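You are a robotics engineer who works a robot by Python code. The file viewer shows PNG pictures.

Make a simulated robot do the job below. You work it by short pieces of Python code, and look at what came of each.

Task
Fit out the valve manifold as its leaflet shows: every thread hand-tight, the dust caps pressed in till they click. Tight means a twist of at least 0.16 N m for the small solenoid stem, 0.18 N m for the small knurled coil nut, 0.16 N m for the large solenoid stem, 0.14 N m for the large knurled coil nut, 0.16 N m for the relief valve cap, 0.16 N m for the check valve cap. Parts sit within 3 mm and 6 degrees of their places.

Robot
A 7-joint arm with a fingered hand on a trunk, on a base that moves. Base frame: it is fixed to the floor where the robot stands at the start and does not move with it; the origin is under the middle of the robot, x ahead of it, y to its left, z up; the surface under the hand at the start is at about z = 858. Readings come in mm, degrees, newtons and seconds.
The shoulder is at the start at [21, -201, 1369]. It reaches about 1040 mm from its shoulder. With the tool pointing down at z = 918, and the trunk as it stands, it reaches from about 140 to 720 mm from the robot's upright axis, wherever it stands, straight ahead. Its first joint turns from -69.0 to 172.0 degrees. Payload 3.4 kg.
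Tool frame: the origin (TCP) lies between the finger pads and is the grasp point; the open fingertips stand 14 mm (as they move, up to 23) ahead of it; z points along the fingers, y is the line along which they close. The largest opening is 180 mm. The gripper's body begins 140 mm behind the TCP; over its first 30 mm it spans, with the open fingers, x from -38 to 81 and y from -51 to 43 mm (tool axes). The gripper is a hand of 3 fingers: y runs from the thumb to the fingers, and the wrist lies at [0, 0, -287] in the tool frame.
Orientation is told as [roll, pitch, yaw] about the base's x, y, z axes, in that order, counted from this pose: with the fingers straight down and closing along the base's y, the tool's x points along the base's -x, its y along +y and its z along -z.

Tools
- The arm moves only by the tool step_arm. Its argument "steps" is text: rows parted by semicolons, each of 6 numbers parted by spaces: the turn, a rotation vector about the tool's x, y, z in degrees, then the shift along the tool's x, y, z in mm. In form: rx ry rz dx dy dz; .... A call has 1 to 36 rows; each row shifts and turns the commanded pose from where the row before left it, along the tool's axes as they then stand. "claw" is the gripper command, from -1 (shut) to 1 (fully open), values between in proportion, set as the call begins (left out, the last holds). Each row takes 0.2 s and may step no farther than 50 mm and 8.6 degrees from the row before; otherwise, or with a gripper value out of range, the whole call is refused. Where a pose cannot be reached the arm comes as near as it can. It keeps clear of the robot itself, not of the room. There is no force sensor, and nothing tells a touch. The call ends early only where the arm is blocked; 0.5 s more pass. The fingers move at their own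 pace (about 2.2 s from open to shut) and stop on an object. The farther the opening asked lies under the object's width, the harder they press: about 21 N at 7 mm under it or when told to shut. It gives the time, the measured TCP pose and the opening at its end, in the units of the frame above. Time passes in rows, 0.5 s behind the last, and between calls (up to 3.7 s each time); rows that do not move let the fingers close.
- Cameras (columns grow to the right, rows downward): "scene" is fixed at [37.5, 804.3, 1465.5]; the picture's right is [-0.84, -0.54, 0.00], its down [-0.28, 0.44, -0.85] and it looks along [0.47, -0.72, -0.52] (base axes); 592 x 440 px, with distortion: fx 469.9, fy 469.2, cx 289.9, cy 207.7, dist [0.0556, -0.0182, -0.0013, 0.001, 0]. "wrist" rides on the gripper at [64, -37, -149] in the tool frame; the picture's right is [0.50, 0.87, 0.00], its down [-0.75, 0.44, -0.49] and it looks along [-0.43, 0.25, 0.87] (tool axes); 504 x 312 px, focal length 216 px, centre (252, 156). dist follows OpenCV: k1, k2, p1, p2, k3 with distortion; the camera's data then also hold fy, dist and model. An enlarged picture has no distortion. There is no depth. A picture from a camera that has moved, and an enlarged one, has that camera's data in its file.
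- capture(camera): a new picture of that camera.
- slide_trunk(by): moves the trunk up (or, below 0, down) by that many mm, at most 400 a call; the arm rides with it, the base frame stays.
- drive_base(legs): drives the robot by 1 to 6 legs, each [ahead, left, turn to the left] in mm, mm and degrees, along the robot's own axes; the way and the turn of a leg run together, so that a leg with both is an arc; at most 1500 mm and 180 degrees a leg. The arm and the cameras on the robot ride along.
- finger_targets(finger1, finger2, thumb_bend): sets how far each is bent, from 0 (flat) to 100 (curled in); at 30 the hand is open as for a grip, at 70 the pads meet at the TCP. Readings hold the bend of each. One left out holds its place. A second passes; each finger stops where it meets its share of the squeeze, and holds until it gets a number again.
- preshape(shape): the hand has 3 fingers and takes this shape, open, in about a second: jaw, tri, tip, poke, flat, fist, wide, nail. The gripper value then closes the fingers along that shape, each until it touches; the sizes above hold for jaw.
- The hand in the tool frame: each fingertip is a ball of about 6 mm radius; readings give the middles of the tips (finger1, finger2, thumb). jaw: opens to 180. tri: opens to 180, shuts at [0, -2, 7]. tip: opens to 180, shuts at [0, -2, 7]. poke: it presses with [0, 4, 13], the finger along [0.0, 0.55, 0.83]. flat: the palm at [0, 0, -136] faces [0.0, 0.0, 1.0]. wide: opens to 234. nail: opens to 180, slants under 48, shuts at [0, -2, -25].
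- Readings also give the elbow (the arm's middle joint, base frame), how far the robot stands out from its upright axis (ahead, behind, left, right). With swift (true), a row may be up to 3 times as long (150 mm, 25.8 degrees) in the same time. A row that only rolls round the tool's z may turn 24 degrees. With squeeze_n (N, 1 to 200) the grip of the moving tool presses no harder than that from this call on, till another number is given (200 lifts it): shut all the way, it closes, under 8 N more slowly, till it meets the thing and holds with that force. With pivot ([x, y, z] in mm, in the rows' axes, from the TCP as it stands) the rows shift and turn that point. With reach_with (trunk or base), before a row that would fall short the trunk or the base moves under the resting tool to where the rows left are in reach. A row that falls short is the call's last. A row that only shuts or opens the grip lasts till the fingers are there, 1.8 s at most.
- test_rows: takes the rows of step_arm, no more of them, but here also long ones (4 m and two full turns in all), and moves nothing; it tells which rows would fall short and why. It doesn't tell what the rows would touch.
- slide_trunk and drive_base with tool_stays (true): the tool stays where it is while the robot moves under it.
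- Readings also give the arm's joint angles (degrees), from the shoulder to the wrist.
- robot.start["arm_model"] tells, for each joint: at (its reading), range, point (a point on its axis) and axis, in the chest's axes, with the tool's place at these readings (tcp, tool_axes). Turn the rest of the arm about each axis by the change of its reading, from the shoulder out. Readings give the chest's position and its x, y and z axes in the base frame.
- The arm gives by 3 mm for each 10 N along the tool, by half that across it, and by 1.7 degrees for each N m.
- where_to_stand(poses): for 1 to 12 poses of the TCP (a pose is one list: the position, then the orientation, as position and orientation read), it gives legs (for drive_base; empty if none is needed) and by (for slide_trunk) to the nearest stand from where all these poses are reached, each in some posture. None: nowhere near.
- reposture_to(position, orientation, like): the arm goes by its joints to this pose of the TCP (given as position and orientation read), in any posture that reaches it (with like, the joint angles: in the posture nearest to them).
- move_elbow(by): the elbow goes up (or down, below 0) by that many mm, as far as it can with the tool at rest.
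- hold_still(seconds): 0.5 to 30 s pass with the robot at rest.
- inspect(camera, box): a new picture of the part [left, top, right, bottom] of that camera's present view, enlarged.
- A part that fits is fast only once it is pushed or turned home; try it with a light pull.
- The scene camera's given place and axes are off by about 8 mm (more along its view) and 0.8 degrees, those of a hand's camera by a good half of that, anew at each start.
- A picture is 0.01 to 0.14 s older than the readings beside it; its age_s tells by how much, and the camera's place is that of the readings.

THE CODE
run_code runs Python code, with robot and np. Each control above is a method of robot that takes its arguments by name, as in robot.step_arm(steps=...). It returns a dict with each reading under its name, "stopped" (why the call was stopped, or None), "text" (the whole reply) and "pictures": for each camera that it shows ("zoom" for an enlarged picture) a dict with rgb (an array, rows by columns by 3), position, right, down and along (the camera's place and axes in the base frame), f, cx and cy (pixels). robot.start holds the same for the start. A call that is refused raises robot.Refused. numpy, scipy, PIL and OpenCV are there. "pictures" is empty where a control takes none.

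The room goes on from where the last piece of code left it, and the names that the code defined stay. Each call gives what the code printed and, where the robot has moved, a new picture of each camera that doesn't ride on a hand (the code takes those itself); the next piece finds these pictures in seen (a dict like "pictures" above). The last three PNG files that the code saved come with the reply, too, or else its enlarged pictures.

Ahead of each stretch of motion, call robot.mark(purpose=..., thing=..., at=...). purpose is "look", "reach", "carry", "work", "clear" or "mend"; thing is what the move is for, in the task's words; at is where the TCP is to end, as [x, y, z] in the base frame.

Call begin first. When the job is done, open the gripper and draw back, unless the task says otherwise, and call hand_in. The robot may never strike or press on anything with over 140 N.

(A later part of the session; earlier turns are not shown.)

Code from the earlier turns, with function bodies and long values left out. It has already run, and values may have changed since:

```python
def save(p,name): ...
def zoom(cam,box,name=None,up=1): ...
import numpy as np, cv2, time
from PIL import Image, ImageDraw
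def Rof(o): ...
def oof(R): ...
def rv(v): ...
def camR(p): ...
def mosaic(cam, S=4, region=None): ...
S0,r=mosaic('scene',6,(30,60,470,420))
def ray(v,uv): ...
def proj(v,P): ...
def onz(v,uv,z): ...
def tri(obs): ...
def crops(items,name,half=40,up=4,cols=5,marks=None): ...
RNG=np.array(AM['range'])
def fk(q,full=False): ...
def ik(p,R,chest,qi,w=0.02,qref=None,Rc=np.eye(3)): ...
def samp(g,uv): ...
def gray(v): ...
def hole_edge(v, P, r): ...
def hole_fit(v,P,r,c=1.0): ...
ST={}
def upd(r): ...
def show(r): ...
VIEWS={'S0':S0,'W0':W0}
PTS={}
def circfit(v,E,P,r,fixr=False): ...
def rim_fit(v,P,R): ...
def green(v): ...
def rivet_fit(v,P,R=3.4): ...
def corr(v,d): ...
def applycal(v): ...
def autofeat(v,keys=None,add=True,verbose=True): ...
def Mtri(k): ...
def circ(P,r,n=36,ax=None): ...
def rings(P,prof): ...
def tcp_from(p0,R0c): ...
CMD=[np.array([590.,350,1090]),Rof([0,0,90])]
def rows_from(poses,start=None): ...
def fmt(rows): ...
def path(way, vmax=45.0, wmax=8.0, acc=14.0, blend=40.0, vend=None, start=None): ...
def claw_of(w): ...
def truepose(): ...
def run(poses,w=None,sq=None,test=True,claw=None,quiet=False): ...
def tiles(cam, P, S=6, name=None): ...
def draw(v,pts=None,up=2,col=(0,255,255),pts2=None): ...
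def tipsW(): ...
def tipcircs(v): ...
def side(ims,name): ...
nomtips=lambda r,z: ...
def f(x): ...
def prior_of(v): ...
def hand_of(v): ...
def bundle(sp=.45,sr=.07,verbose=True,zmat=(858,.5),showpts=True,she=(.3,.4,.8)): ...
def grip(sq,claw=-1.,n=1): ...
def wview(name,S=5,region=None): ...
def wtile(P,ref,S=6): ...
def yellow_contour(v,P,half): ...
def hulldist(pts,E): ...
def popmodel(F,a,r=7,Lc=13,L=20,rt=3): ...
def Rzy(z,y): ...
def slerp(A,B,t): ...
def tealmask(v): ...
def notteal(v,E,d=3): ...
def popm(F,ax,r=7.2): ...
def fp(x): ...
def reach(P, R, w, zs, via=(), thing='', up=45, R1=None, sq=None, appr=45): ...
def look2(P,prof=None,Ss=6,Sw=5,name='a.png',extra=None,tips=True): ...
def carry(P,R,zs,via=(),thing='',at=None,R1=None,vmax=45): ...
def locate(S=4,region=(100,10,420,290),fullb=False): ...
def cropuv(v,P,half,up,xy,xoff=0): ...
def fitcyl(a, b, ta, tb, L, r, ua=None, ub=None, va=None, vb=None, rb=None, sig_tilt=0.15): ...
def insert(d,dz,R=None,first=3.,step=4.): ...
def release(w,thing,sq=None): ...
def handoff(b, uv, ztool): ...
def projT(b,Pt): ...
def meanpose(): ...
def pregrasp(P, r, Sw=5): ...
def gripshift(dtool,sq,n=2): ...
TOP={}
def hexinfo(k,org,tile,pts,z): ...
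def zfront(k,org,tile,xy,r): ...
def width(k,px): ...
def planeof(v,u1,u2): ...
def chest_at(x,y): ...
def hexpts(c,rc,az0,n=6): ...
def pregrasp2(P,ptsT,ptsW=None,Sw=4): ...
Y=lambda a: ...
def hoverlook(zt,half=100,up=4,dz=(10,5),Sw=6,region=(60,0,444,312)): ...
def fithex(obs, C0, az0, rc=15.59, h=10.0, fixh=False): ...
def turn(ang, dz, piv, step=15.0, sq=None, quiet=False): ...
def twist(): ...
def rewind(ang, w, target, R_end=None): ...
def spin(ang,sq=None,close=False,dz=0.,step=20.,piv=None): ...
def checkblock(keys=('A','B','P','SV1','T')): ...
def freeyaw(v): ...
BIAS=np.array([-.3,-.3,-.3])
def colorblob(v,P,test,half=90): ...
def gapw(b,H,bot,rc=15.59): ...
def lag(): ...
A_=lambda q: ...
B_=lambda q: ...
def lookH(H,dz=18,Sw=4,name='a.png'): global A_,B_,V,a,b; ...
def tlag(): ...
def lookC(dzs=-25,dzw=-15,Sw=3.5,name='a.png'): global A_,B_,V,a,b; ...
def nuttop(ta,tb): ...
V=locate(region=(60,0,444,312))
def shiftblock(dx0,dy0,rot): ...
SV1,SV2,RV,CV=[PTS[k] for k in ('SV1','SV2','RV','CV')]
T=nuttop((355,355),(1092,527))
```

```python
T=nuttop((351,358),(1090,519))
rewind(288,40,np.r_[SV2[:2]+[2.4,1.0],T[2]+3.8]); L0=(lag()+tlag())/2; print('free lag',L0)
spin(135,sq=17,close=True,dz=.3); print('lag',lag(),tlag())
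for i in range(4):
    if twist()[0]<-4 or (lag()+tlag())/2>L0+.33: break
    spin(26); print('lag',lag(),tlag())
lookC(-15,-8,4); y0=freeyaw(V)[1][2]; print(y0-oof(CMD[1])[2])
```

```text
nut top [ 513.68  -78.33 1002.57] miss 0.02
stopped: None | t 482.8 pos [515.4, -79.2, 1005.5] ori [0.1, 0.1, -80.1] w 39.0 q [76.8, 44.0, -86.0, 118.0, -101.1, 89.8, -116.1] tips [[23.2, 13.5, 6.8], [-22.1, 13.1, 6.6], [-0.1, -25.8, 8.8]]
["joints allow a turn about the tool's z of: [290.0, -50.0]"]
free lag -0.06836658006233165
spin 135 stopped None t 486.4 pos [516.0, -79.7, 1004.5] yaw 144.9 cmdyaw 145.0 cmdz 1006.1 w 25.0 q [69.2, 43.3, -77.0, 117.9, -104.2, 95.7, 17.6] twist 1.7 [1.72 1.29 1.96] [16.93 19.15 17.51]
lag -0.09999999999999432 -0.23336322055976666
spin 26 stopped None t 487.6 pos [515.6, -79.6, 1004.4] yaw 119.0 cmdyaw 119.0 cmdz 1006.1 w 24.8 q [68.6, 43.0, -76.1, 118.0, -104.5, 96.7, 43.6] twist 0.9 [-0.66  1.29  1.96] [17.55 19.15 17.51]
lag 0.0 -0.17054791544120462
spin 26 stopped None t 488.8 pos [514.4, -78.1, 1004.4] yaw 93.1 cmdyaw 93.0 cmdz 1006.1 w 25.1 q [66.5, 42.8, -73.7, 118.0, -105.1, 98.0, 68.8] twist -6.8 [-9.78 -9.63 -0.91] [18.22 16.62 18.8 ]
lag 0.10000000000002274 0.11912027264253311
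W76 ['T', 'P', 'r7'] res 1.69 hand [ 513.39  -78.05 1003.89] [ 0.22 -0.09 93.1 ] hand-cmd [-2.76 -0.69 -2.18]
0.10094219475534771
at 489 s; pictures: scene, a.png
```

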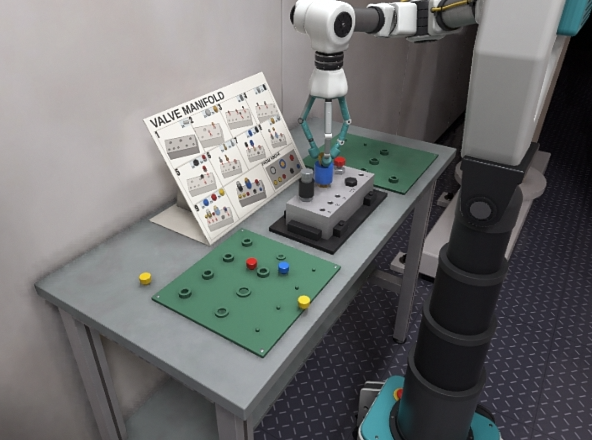

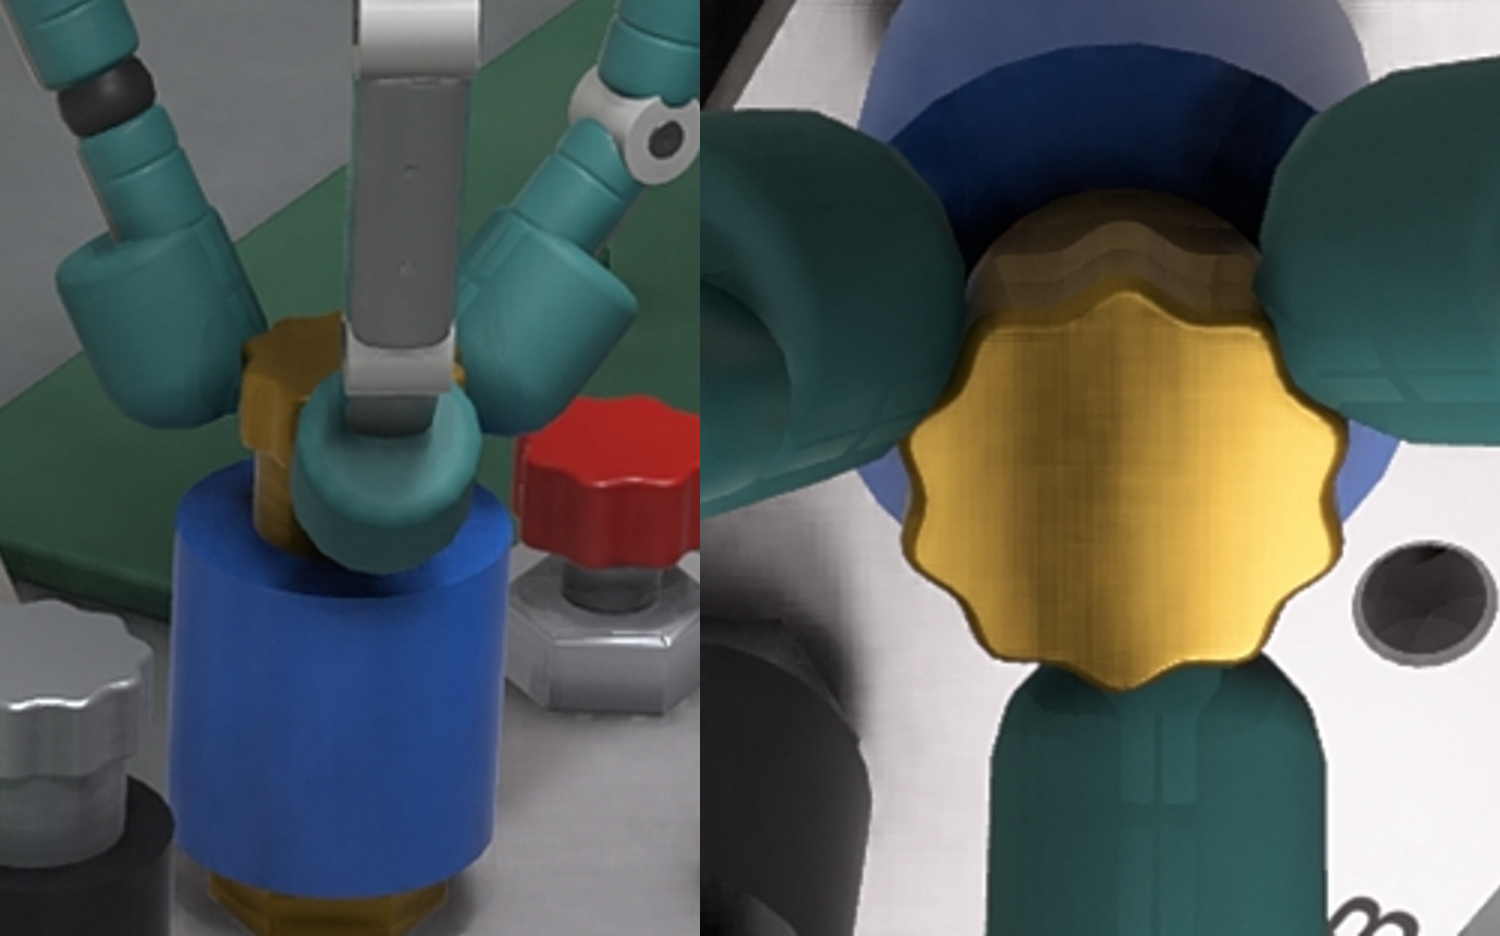

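```python
spin(11,step=8); print('lag',lag(),tlag())
lookC(-15,-8,4); y0=freeyaw(V)[1][2]; print(y0-oof(CMD[1])[2])
```

```text
spin 11 stopped None t 490.3 pos [514.5, -78.6, 1004.3] yaw 82.4 cmdyaw 82.0 cmdz 1006.1 w 24.9 q [65.7, 42.8, -72.7, 118.4, -105.9, 98.5, 79.4] twist -7.7 [-12.35 -12.71   1.87] [18.47 17.69 18.41]
lag 0.4000000000000341 0.3399994105043902
W77 ['T', 'P', 'B', 'r5', 'r6'] res 3.48 hand [ 513.66  -78.63 1003.61] [-0.05 -0.02 82.49] hand-cmd [-2.49 -1.26 -2.46]
0.4984452562858621
at 490 s; pictures: scene, a.png
```

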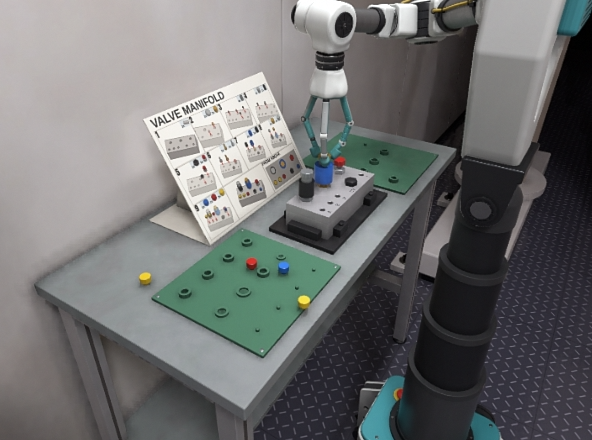

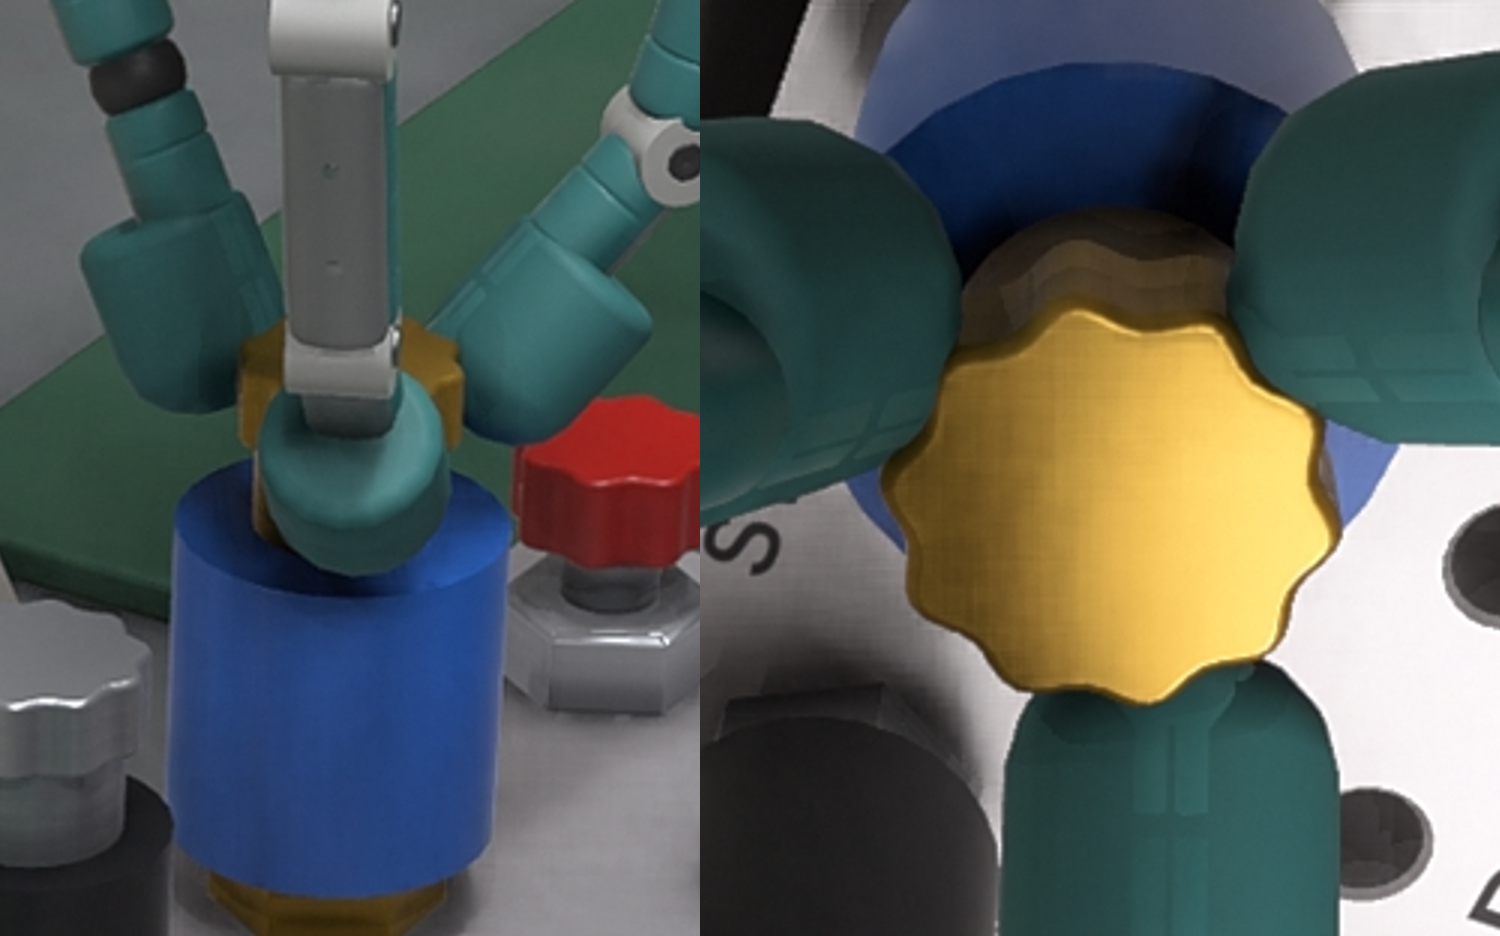

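```python
release(40,'large knurled coil nut')
V=locate(region=(60,0,444,312)); y1=freeyaw(V)[1][2]; print(y0,y1,'torque',(y0-y1)/1.7, 'lag',lag(),tlag())
s_=checkblock(('A','B','P','T'))
for k in ['S0','W0','W1','W2','W3']:
    v=VIEWS[k]; print(k,v['rgb'].shape,v['position'])
rough={'y1':(659,355,868),'y2':(365,250,876),'red':(512,212,876),'blue':(450,190,876)}
ims=[]
for k,P in rough.items():
    t=tiles('scene',np.array(P,float),6,name='Sd_'+k); ims.append((t,proj(t,np.array(P,float)),k))
crops(ims,'a.png',70,3,4)
ims=[]
for n in ['W0','W1','W2','W3','W4','W5']:
  if n in VIEWS:
    v=VIEWS[n]
    for k,P in rough.items():
        q=(np.array(P)-v['position'])@v['R']; uv=proj(v,np.array(P,float)); H,W=v['rgb'].shape[:2]
        if q[2]>0 and 40<uv[0]<W-40 and 40<uv[1]<H-40: ims.append((v,uv,n+k))
crops(ims,'b.png',70,2,6)
```

```text
stopped: None | t 491.7 pos [514.2, -79.2, 1004.9] ori [-0.1, 0.1, 81.8] w 40.0 q [65.9, 42.7, -72.6, 118.3, -105.8, 98.8, 80.0] tips [[23.0, 13.5, 7.0], [-22.8, 13.1, 8.8], [0.2, -26.1, 6.9]]
["joints allow a turn about the tool's z of: [100.0, -250.0]"]
W78 ['T', 'P', 'B', 'r5', 'r6'] res 0.79 hand [ 514.85  -79.13 1005.09] [-0.1   0.1  81.84] hand-cmd [-1.29 -1.77 -0.98]
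82.49844525628583 81.829058213183 torque 0.3937570841781354 lag -0.19999999999998863 -0.16289150705344468
A [0.3 0.6] sd 0.12 | B [0.24 0.58] sd 0.11 | P [0.18 0.56] sd 0.12 | T [0.04 0.36] sd 0.13 | 
S0 (2640, 3552, 3) [  33.51  798.2  1472.9 ]
W0 (1560, 2520, 3) [ 380.31 -447.5  1349.59]
W1 (1560, 2520, 3) [ 462.03  -68.97 1349.91]
W2 (1560, 2520, 3) [ 626.35  286.02 1235.17]
W3 (1872, 3024, 3) [ 718.46  367.25 1051.36]
at 492 s; pictures: scene, a.png, b.png
```

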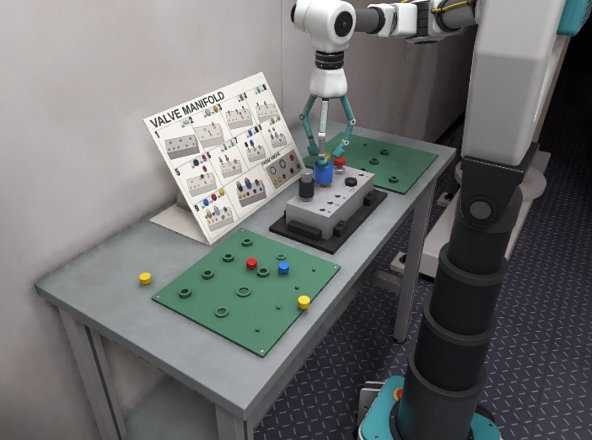

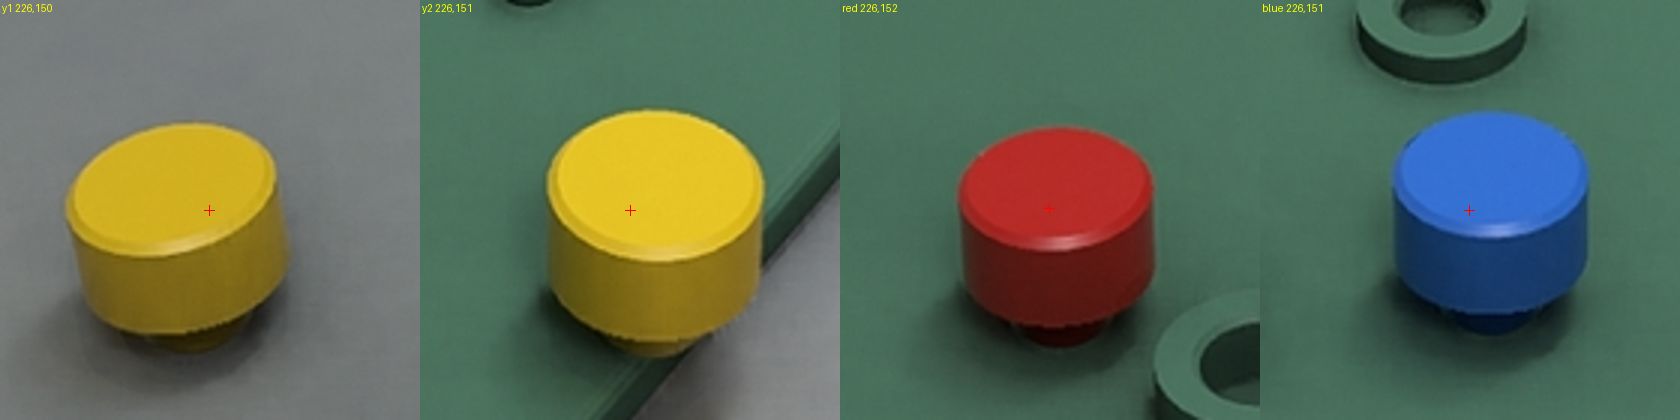

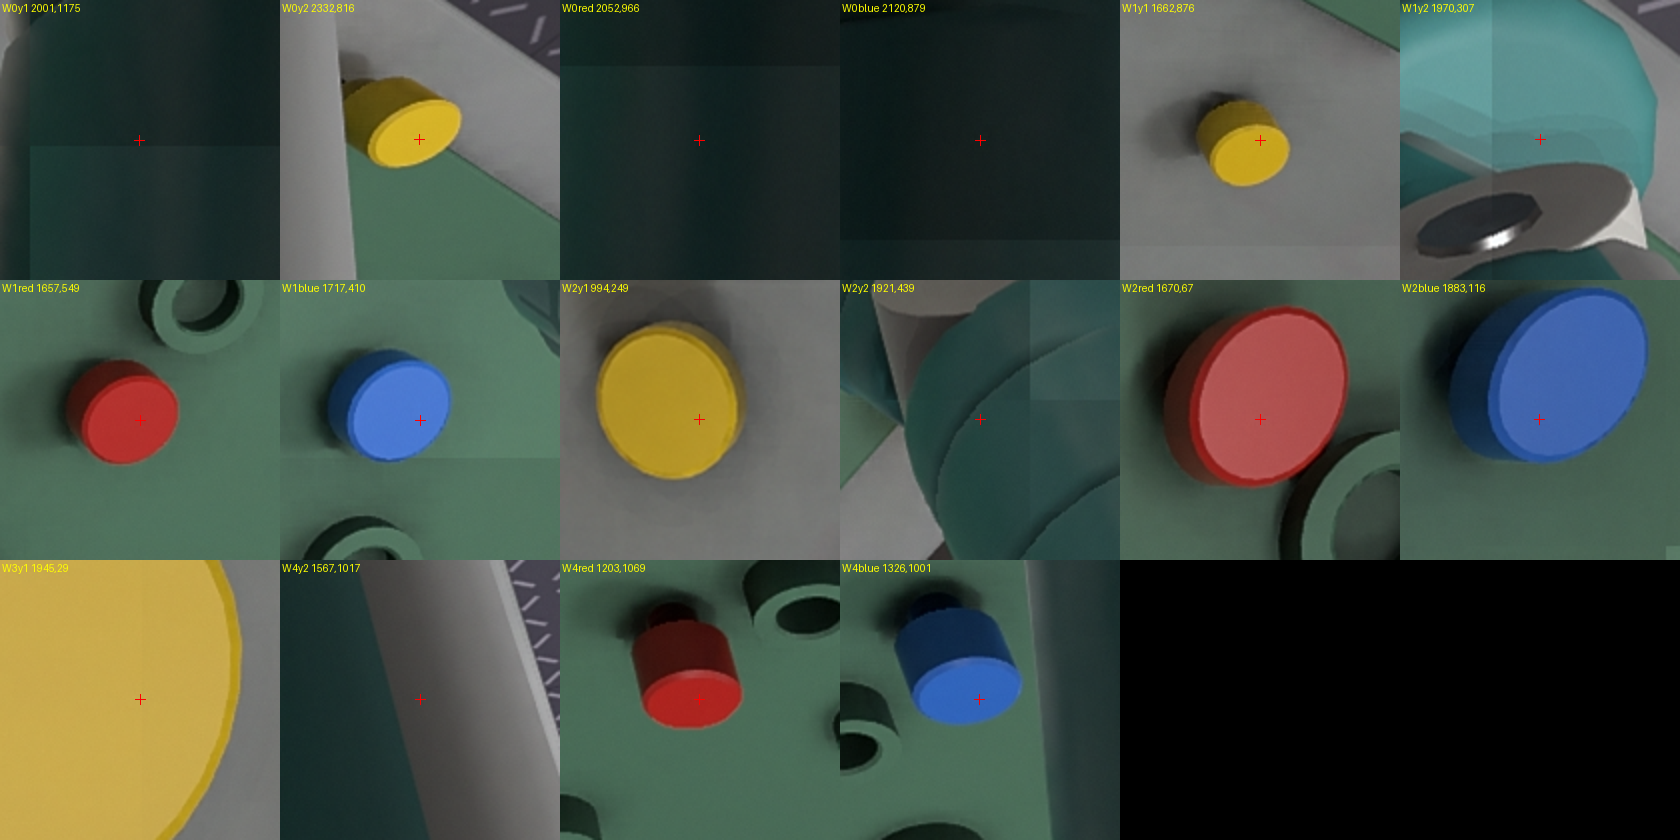

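```python
Vw=VIEWS; q=lambda o,p,u: np.array(o)+np.array(p)/u
ob={'y1':[(Vw['Sd_y1'],q((226,150),(172,184),3)),(Vw['W1'],q((1662,876),(130,155),2)),(Vw['W2'],q((994,249),(107,124),2))],
'y2':[(Vw['Sd_y2'],q((226,151),(235,180),3)),(Vw['W0'],q((2332,816),(135,133),2))],
'red':[(Vw['Sd_red'],q((226,152),(216,182),3)),(Vw['W1'],q((1657,549),(130,140),2)),(Vw['W2'],q((1670,67),(152,115),2)),(Vw['W4'],q((1203,1069),(132,141),2))],
'blue':[(Vw['Sd_blue'],q((226,151),(231,168),3)),(Vw['W1'],q((1717,410),(119,131),2)),(Vw['W2'],q((1883,116),(171,94),2)),(Vw['W4'],q((1326,1001),(127,132),2))]}
ims=[]
for k,o in ob.items():
    P,e=tri(o); TOP[k]=P; print(k,P,np.round(e,2))
    zb=849.8 if k=='y1' else 857.7
    m=rings(P,[(0,10),(-1,11),(-14,11),(zb-P[2],5.7)])
    ims.append((o[0][0],o[0][1]+[0,15],k,proj(o[0][0],m)))
    if k in('red','blue'): ims.append((o[3][0],o[3][1]-[0,15],k,proj(o[3][0],m)))
crops(ims,'a.png',55,5,3)
```

```text
y1 [664.25 355.16 869.21] [0.19 0.26 0.14]
y2 [364.6  245.73 876.98] [0.21 0.21]
red [513.07 209.16 877.37] [0.16 0.19 0.05 0.05]
blue [451.17 183.9  877.32] [0.12 0.23 0.12 0.06]
at 492 s; pictures: a.png
```

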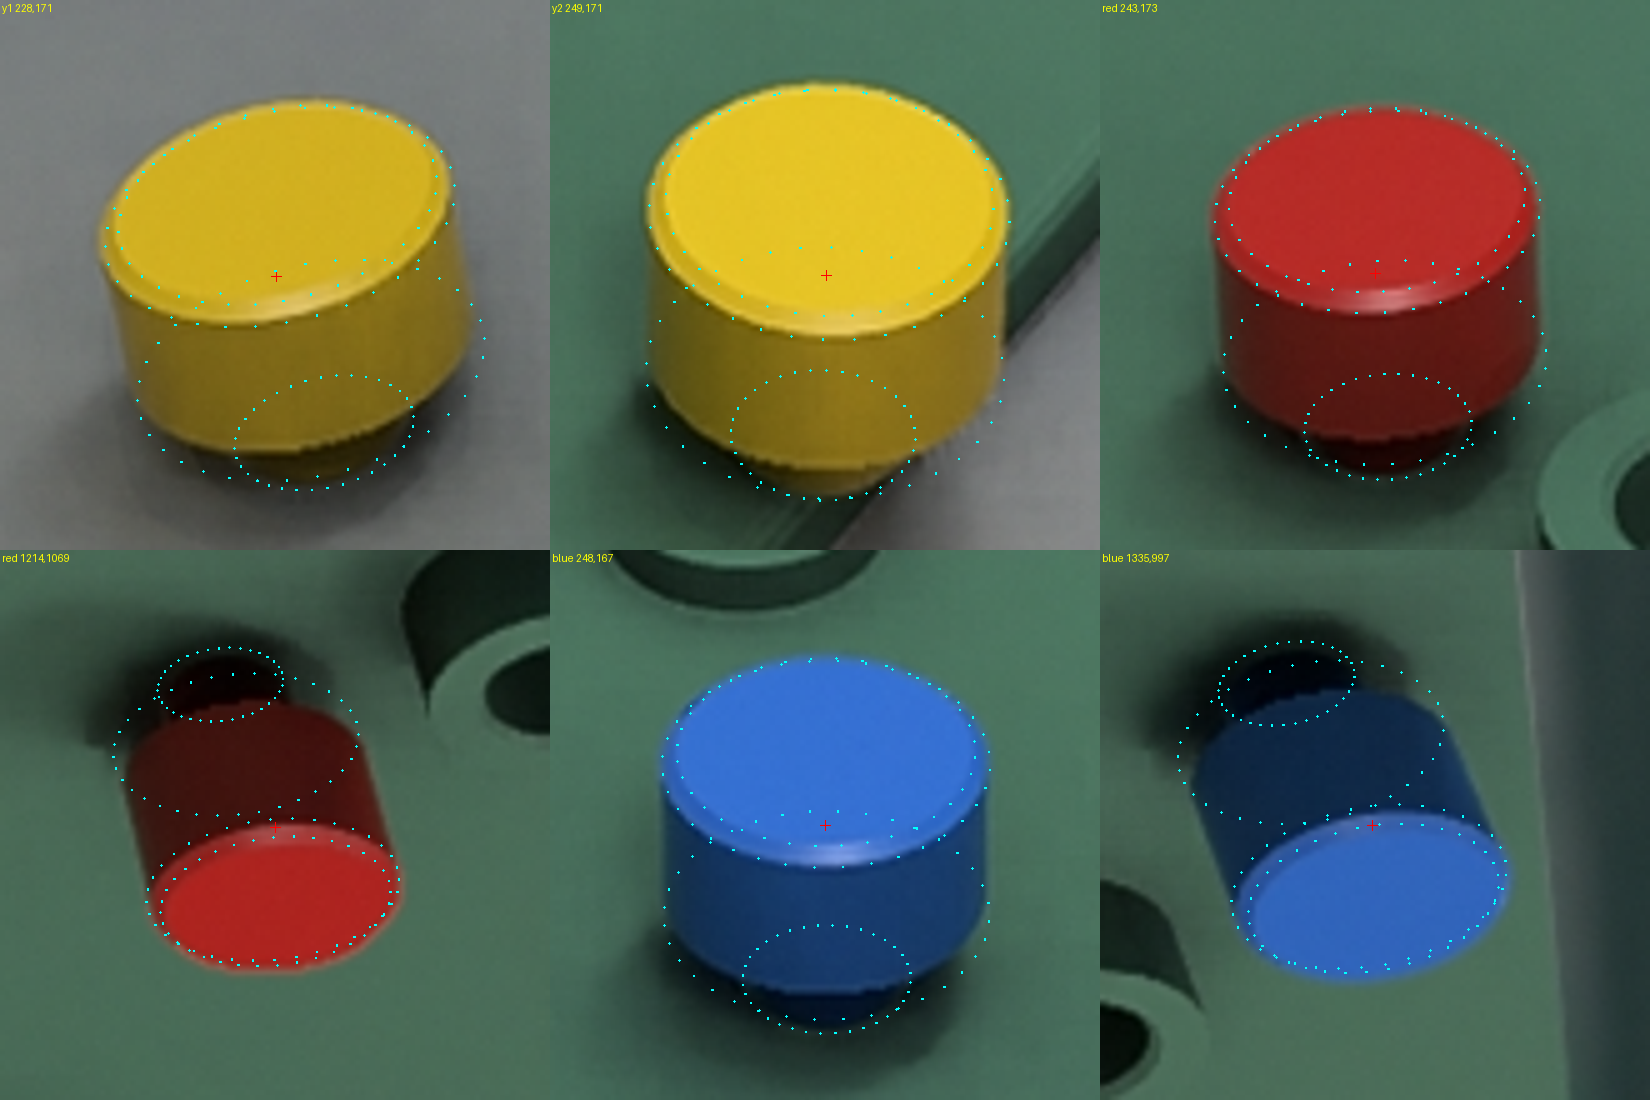

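```python
def ortho(v,x0,x1,y0,y1,z,s=4):
    ys=np.arange(y1,y0,-1/s); xs=np.arange(x1,x0,-1/s); Yg,Xg=np.meshgrid(ys,xs)
    uv=proj(v,np.stack([Xg,Yg,np.full_like(Xg,z)],-1).reshape(-1,3)).reshape(*Xg.shape,2).astype(np.float32)
    return Image.fromarray(cv2.remap(v['rgb'],uv[...,0],uv[...,1],cv2.INTER_CUBIC))
sl,_=mosaic('scene',4,(200,220,345,330)); sl['p0']=S0['p0']; sl['R0']=S0['R0']; applycal(sl)
ims=[]
for v in (sl,VIEWS['W1']):
    im=ortho(v,340,580,120,300,866); d=ImageDraw.Draw(im)
    for x in range(340,581,20): d.line([0,(580-x)*4,6,(580-x)*4],fill='yellow'); d.text((8,(580-x)*4-5),str(x),fill='yellow')
    for y in range(120,301,20): d.text(((300-y)*4-8,2),str(y),fill='yellow')
    for k in ('red','blue','y2'):
        c=((300-TOP[k][1])*4,(580-TOP[k][0])*4); d.ellipse([c[0]-44,c[1]-44,c[0]+44,c[1]+44],outline='white')
    ims.append(im)
side(ims,'a.png')
poses=[list(TOP['y1']+[0,0,3.5])+[0,0,65],list(PTS['B']+[0,0,15])+[0,0,65],list(TOP['y2']+[0,0,3.5])+[0,0,33],list(PTS['A']+[0,0,15])+[0,0,33],list(TOP['red']+[0,0,3.5])+[0,0,107],list(PTS['P']+[0,0,15])+[0,0,107],list(TOP['blue']+[0,0,3.5])+[0,0,30],list(PTS['T']+[0,0,15])+[0,0,30]]
r=robot.where_to_stand(poses=[[float(x) for x in p] for p in poses]); print(r['text'])
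print(ST['robot x, y, heading'],ST['chest position'],ST['chest axes'],RNG)
```

```text
legs: [[75.0, 75.0, 0.0]]
by: -100.0
[129.9, 19.6, 0.5] [136.1, 14.8, 1365.8] [[1.0, 0.0037, -0.0052], [-0.0037, 1.0, 0.0038], [0.0052, -0.0038, 1.0]] [[ -66.  170.]
 [ -23.  147.]
 [-147.  147.]
 [   2.  144.]
 [-164.  164.]
 [-115.  115.]
 [-172.  172.]]
at 492 s; pictures: scene, a.png
```

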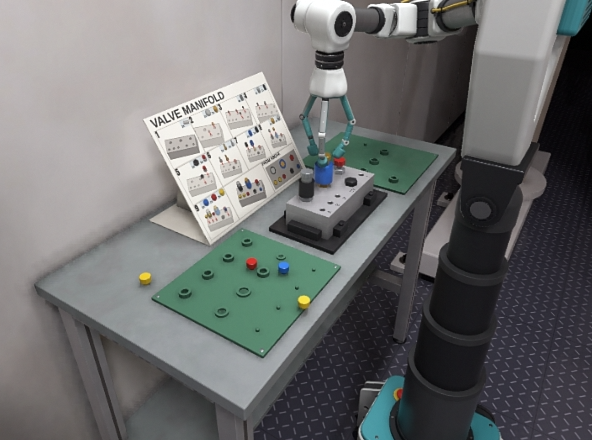

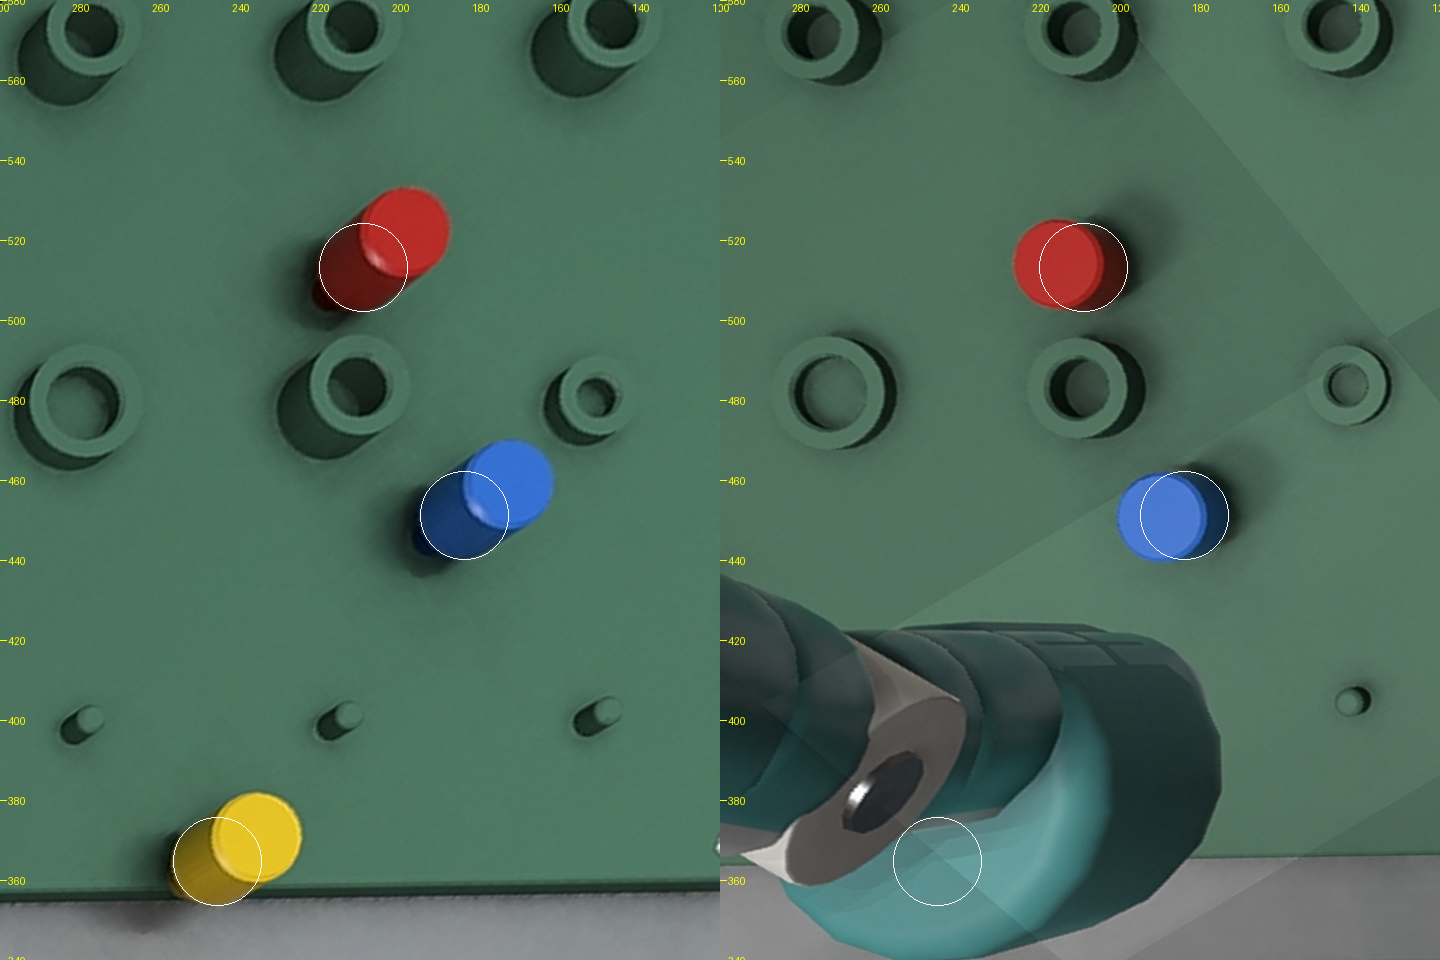

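```python
robot.mark(purpose='clear',thing='large knurled coil nut',at=[float(CMD[0][0]),float(CMD[0][1]),1050.])
run(path([(np.r_[CMD[0][:2],1052],Y(75))],vend=10))
robot.mark(purpose='reach',thing='yellow dust cap',at=[float(x) for x in TOP['y1']+[0,0,3.5]])
r=upd(robot.drive_base(legs=[[-46.,295.,0.]])); show(r); print(r['text'])
ST['true']=truepose(); print(ST['true'][0],oof(ST['true'][1]))
V=locate(region=(20,0,484,312)); print(freeyaw(V))
draw(V,np.array([PTS[k] for k in PTS]+[TOP[k] for k in ('y1','y2','red','blue')]),.7).save('a.png')
```

```text
stopped: None | t 493.0 pos [515.4, -79.1, 1050.1] ori [-0.1, 0.0, 74.7] w 39.7 q [69.1, 42.2, -69.2, 119.2, -101.0, 103.0, 88.3] tips [[23.0, 13.5, 7.0], [-22.4, 12.8, 8.2], [0.2, -26.1, 6.9]]
["joints allow a turn about the tool's z of: [80.0, -260.0]"]
  true [ 513.62  -78.84 1050.81] [-0.1  -0.06 74.77] true-cmd [-2.53 -1.48 -1.19] [ 0.03 -0.11 -0.23]
stopped: None | t 495.7 pos [467.8, 212.2, 1050.7] ori [0.0, 0.1, 74.7] w 39.7 q [69.1, 42.1, -69.2, 119.0, -101.0, 103.0, 88.2] tips [[23.0, 13.5, 7.0], [-22.4, 12.8, 8.2], [0.2, -26.1, 6.9]]
clock: 495.7
position: [467.8, 212.2, 1050.7]
orientation: [0.0, 0.1, 74.7]
gripper_width: 39.7
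shape: jaw
bend: [61.0, 61.0, 61.0]
fingertips: [[23.0, 13.5, 7.0], [-22.4, 12.8, 8.2], [0.2, -26.1, 6.9]]
joint angles: [69.1, 42.1, -69.2, 119.0, -101.0, 103.0, 88.2]
elbow: [399.0, -127.4, 1265.8]
trunk travel left (down, up): [-472.0, 70.0]
robot x, y, heading: [87.1, 308.6, 0.1]
stands out: [494.0, 283.0, 256.0, 519.0]
chest position: [90.6, 304.9, 1366.2]
chest axes: [[1.0, 0.0021, -0.0053], [-0.0021, 1.0, 0.0036], [0.0053, -0.0036, 1.0]]
[ 468.04  212.55 1049.77] [-0.06 -0.01 74.74]
W79 [] res 0.00 hand [ 484.    115.8  1050.82] [-0.02  0.03 74.81] hand-cmd [-32.15 193.16  -1.18]
(array([ 484.  ,  115.8 , 1050.82]), array([-0.02,  0.03, 74.81]), np.float64(0.0))
at 496 s; pictures: scene, a.png
```

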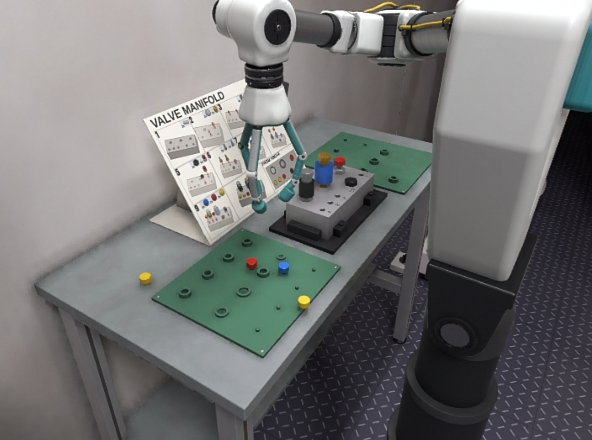

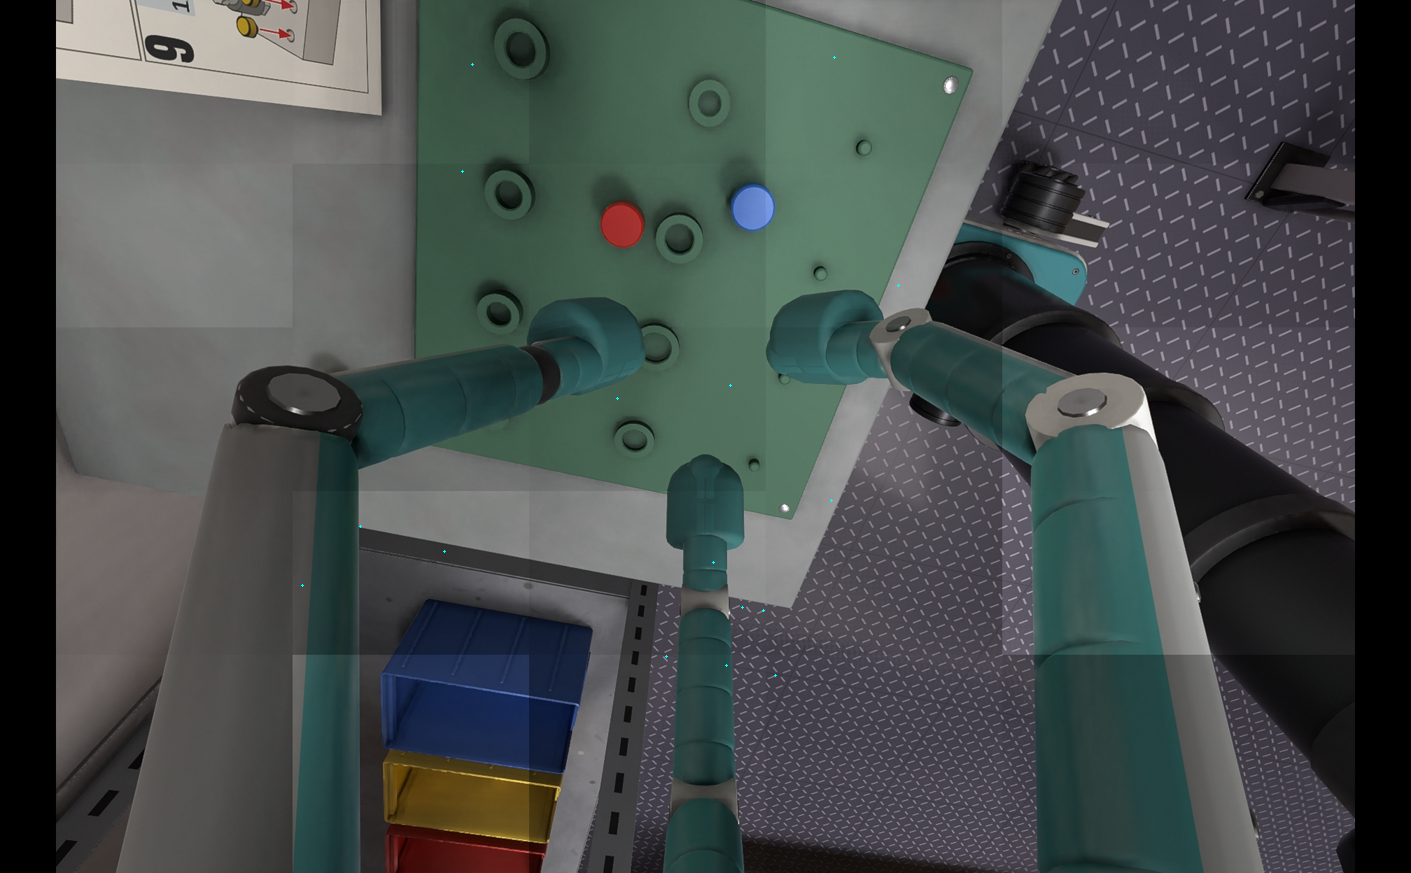

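```python
print(BIAS)
CMD[0]=np.array([467.9,212.4,1050.4]); CMD[1]=Y(74.75)
V=locate(region=(100,0,420,220)); print(freeyaw(V))
for k in ('red','blue'): print(k,proj(V,TOP[k]))
crops([(V,proj(V,TOP[k]),k,proj(V,circ(TOP[k],10))) for k in ('red','blue')],'a.png',50,5,2)
```

```text
[-0.3 -0.3 -0.3]
W80 ['r7', 'r6'] res 0.32 hand [ 467.93  212.45 1050.46] [-0.02  0.01 74.75] hand-cmd [0.03 0.05 0.06]
(array([ 467.97,  212.52, 1050.59]), array([-0.02,  0.02, 74.77]), np.float64(0.1457362041796818))
red [888.68 321.6 ]
blue [1076.64  296.79]
at 496 s; pictures: a.png
```

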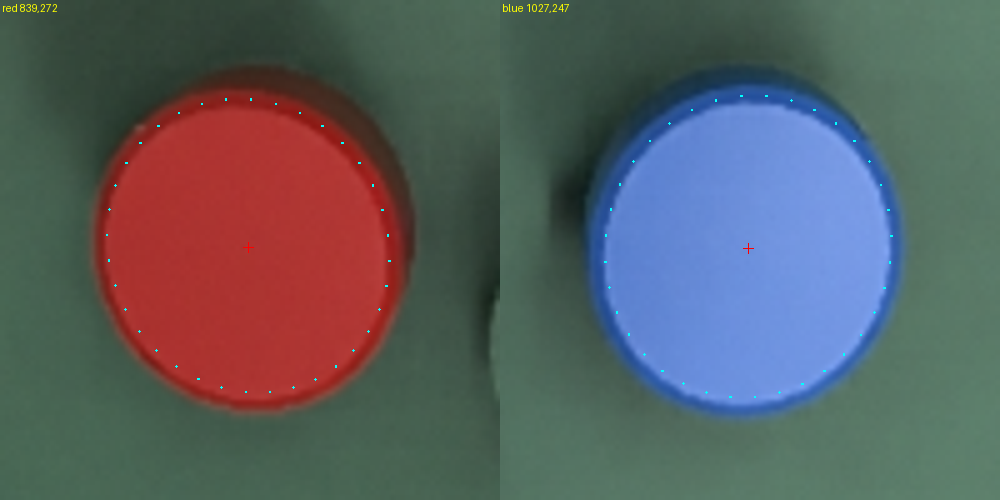

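```python
P=TOP['y1']+[0,0,3.6]
robot.mark(purpose='reach',thing='yellow dust cap',at=[float(x) for x in P])
run(path([(np.r_[P[:2],925],Y(65)),(P,Y(65))],blend=35,vend=5),w=36)
a,b,zt=pregrasp2(TOP['y1'],circ([0,0,0],10),None,Sw=4)
```

```text
stopped: None | t 498.8 pos [662.7, 356.9, 872.7] ori [-0.1, -0.1, 65.1] w 36.0 q [64.4, 10.7, -76.1, 61.5, -116.6, 85.2, 73.8] tips [[21.3, 11.6, 6.8], [-21.0, 11.5, 7.5], [0.1, -25.5, 6.9]]
["joints allow a turn about the tool's z of: [100.0, -240.0]"]
  true [662.9  355.   872.72] [-0.17  0.06 64.98] true-cmd [-1.35 -0.16 -0.08] [-0.13 -0.12 -0.02]
top at tool z 3.5059977969705187
centre px [518.44 312.06] mm/px(2x) ~0.096
at 499 s; pictures: scene, a.png
```

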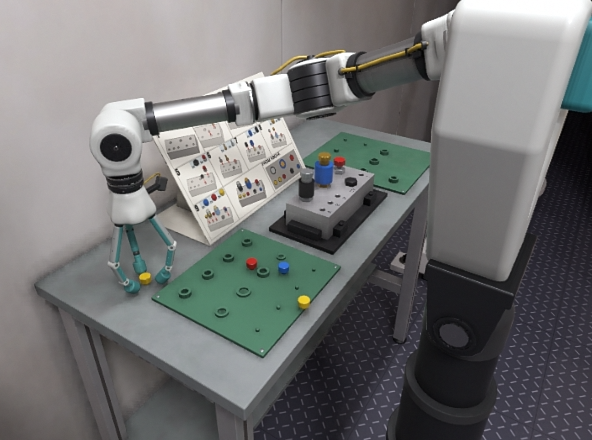

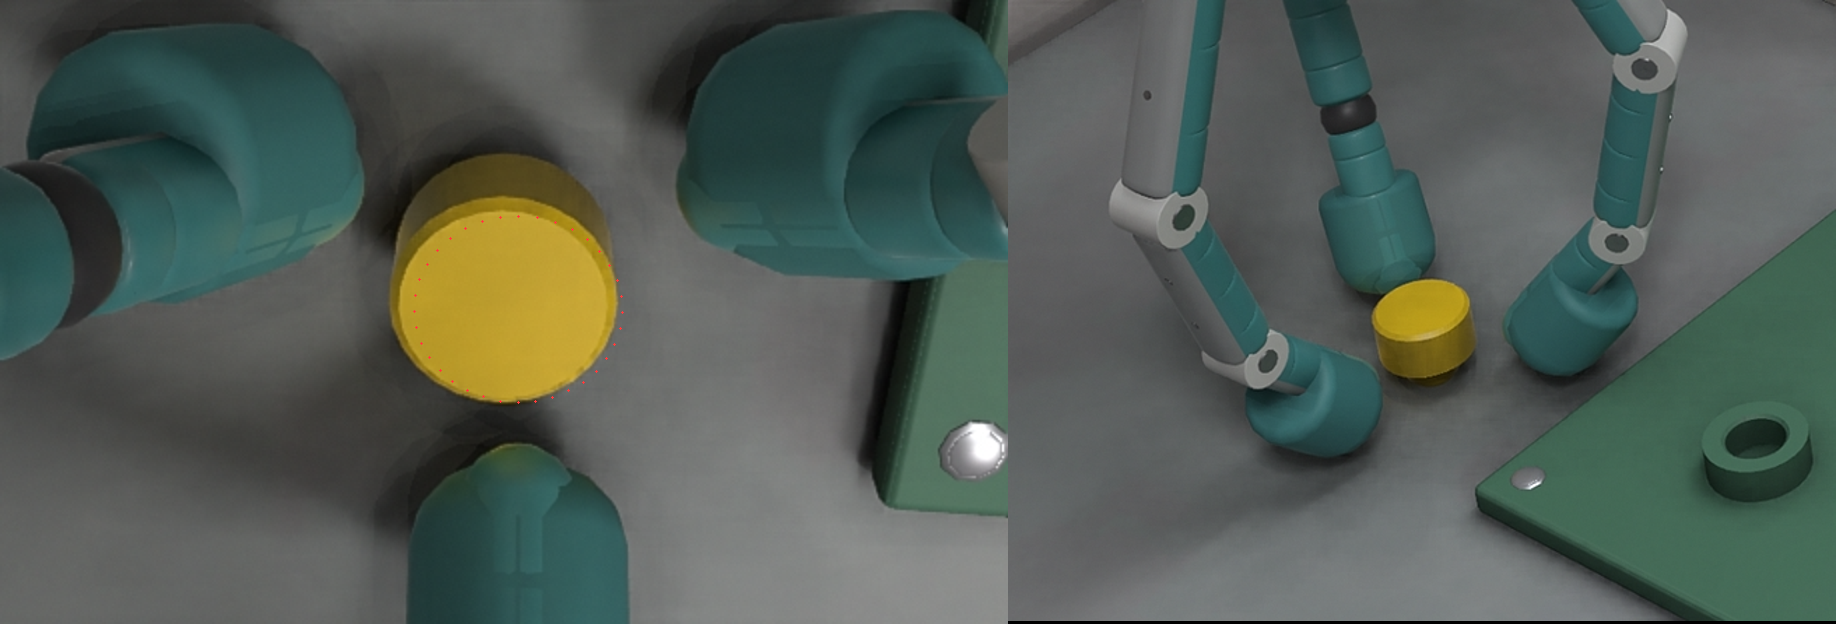

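```python
o=handoff(b,np.array((503.5,309.5))/2,zt); print(o)
gripshift([o[0],o[1],0.],7,n=2); print(twist())
a,b,zt=pregrasp2(TOP['y1'],circ([0,0,0],10),None,Sw=4); Image.open('a.png').save('b.png')
assert 15<ST['gripper_width']<24
H=PTS['B']
robot.mark(purpose='carry',thing='yellow dust cap',at=[float(H[0]),float(H[1]),937.])
T0=H[:2]+[0.,0.8]
way=[(np.r_[CMD[0][:2],915],Y(65)),((480,110,1025),Y(65)),((T0[0],T0[1],1025),Y(65)),((T0[0],T0[1],951.),Y(65))]
ps=path(way,blend=30,vend=5); print(len(ps))
run(ps,claw=-1,sq=14); print(twist())
lookC(-10,-10,5)
```

```text
[-0.49 -1.38  3.51]
stopped: None | t 500.0 pos [665.9, 355.7, 872.0] ori [-0.1, -0.1, 65.1] w 18.2 q [64.5, 10.5, -76.1, 60.9, -116.6, 85.1, 73.5] tips [[12.8, 8.3, 6.7], [-12.9, 8.4, 7.9], [-0.2, -15.2, 6.2]]
["joints allow a turn about the tool's z of: [100.0, -240.0]"]
(np.float64(-0.28787942395157984), array([ 2.96, -3.07, -0.75]), array([15.26, 15.39, 15.2 ]))
top at tool z 3.033726065687347
centre px [493.62 328.65] mm/px(2x) ~0.096
16
stopped: None | t 503.8 pos [459.9, -13.5, 951.6] ori [-0.1, -0.1, 65.1] w 18.4 q [53.8, 76.2, -68.6, 116.3, -104.1, 81.3, 64.7] tips [[11.7, 6.8, 7.8], [-12.0, 7.0, 7.7], [-0.2, -15.2, 6.2]]
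["joints allow a turn about the tool's z of: [110.0, -230.0]"]
  true [460.47 -14.86 950.9 ] [-0.03  0.07 64.91] true-cmd [ 1.57 -0.55 -0.1 ] [-0.08  0.   -0.09]
(np.float64(-0.28175923028625977), array([ 0.17, -0.26, -0.75]), array([13.53, 13.89, 15.2 ]))
W81 ['P', 'r6'] res 0.49 hand [459.88 -14.47 950.93] [-0.07  0.02 65.03] hand-cmd [ 0.98 -0.16 -0.07]
at 504 s; pictures: scene, b.png, a.png
```

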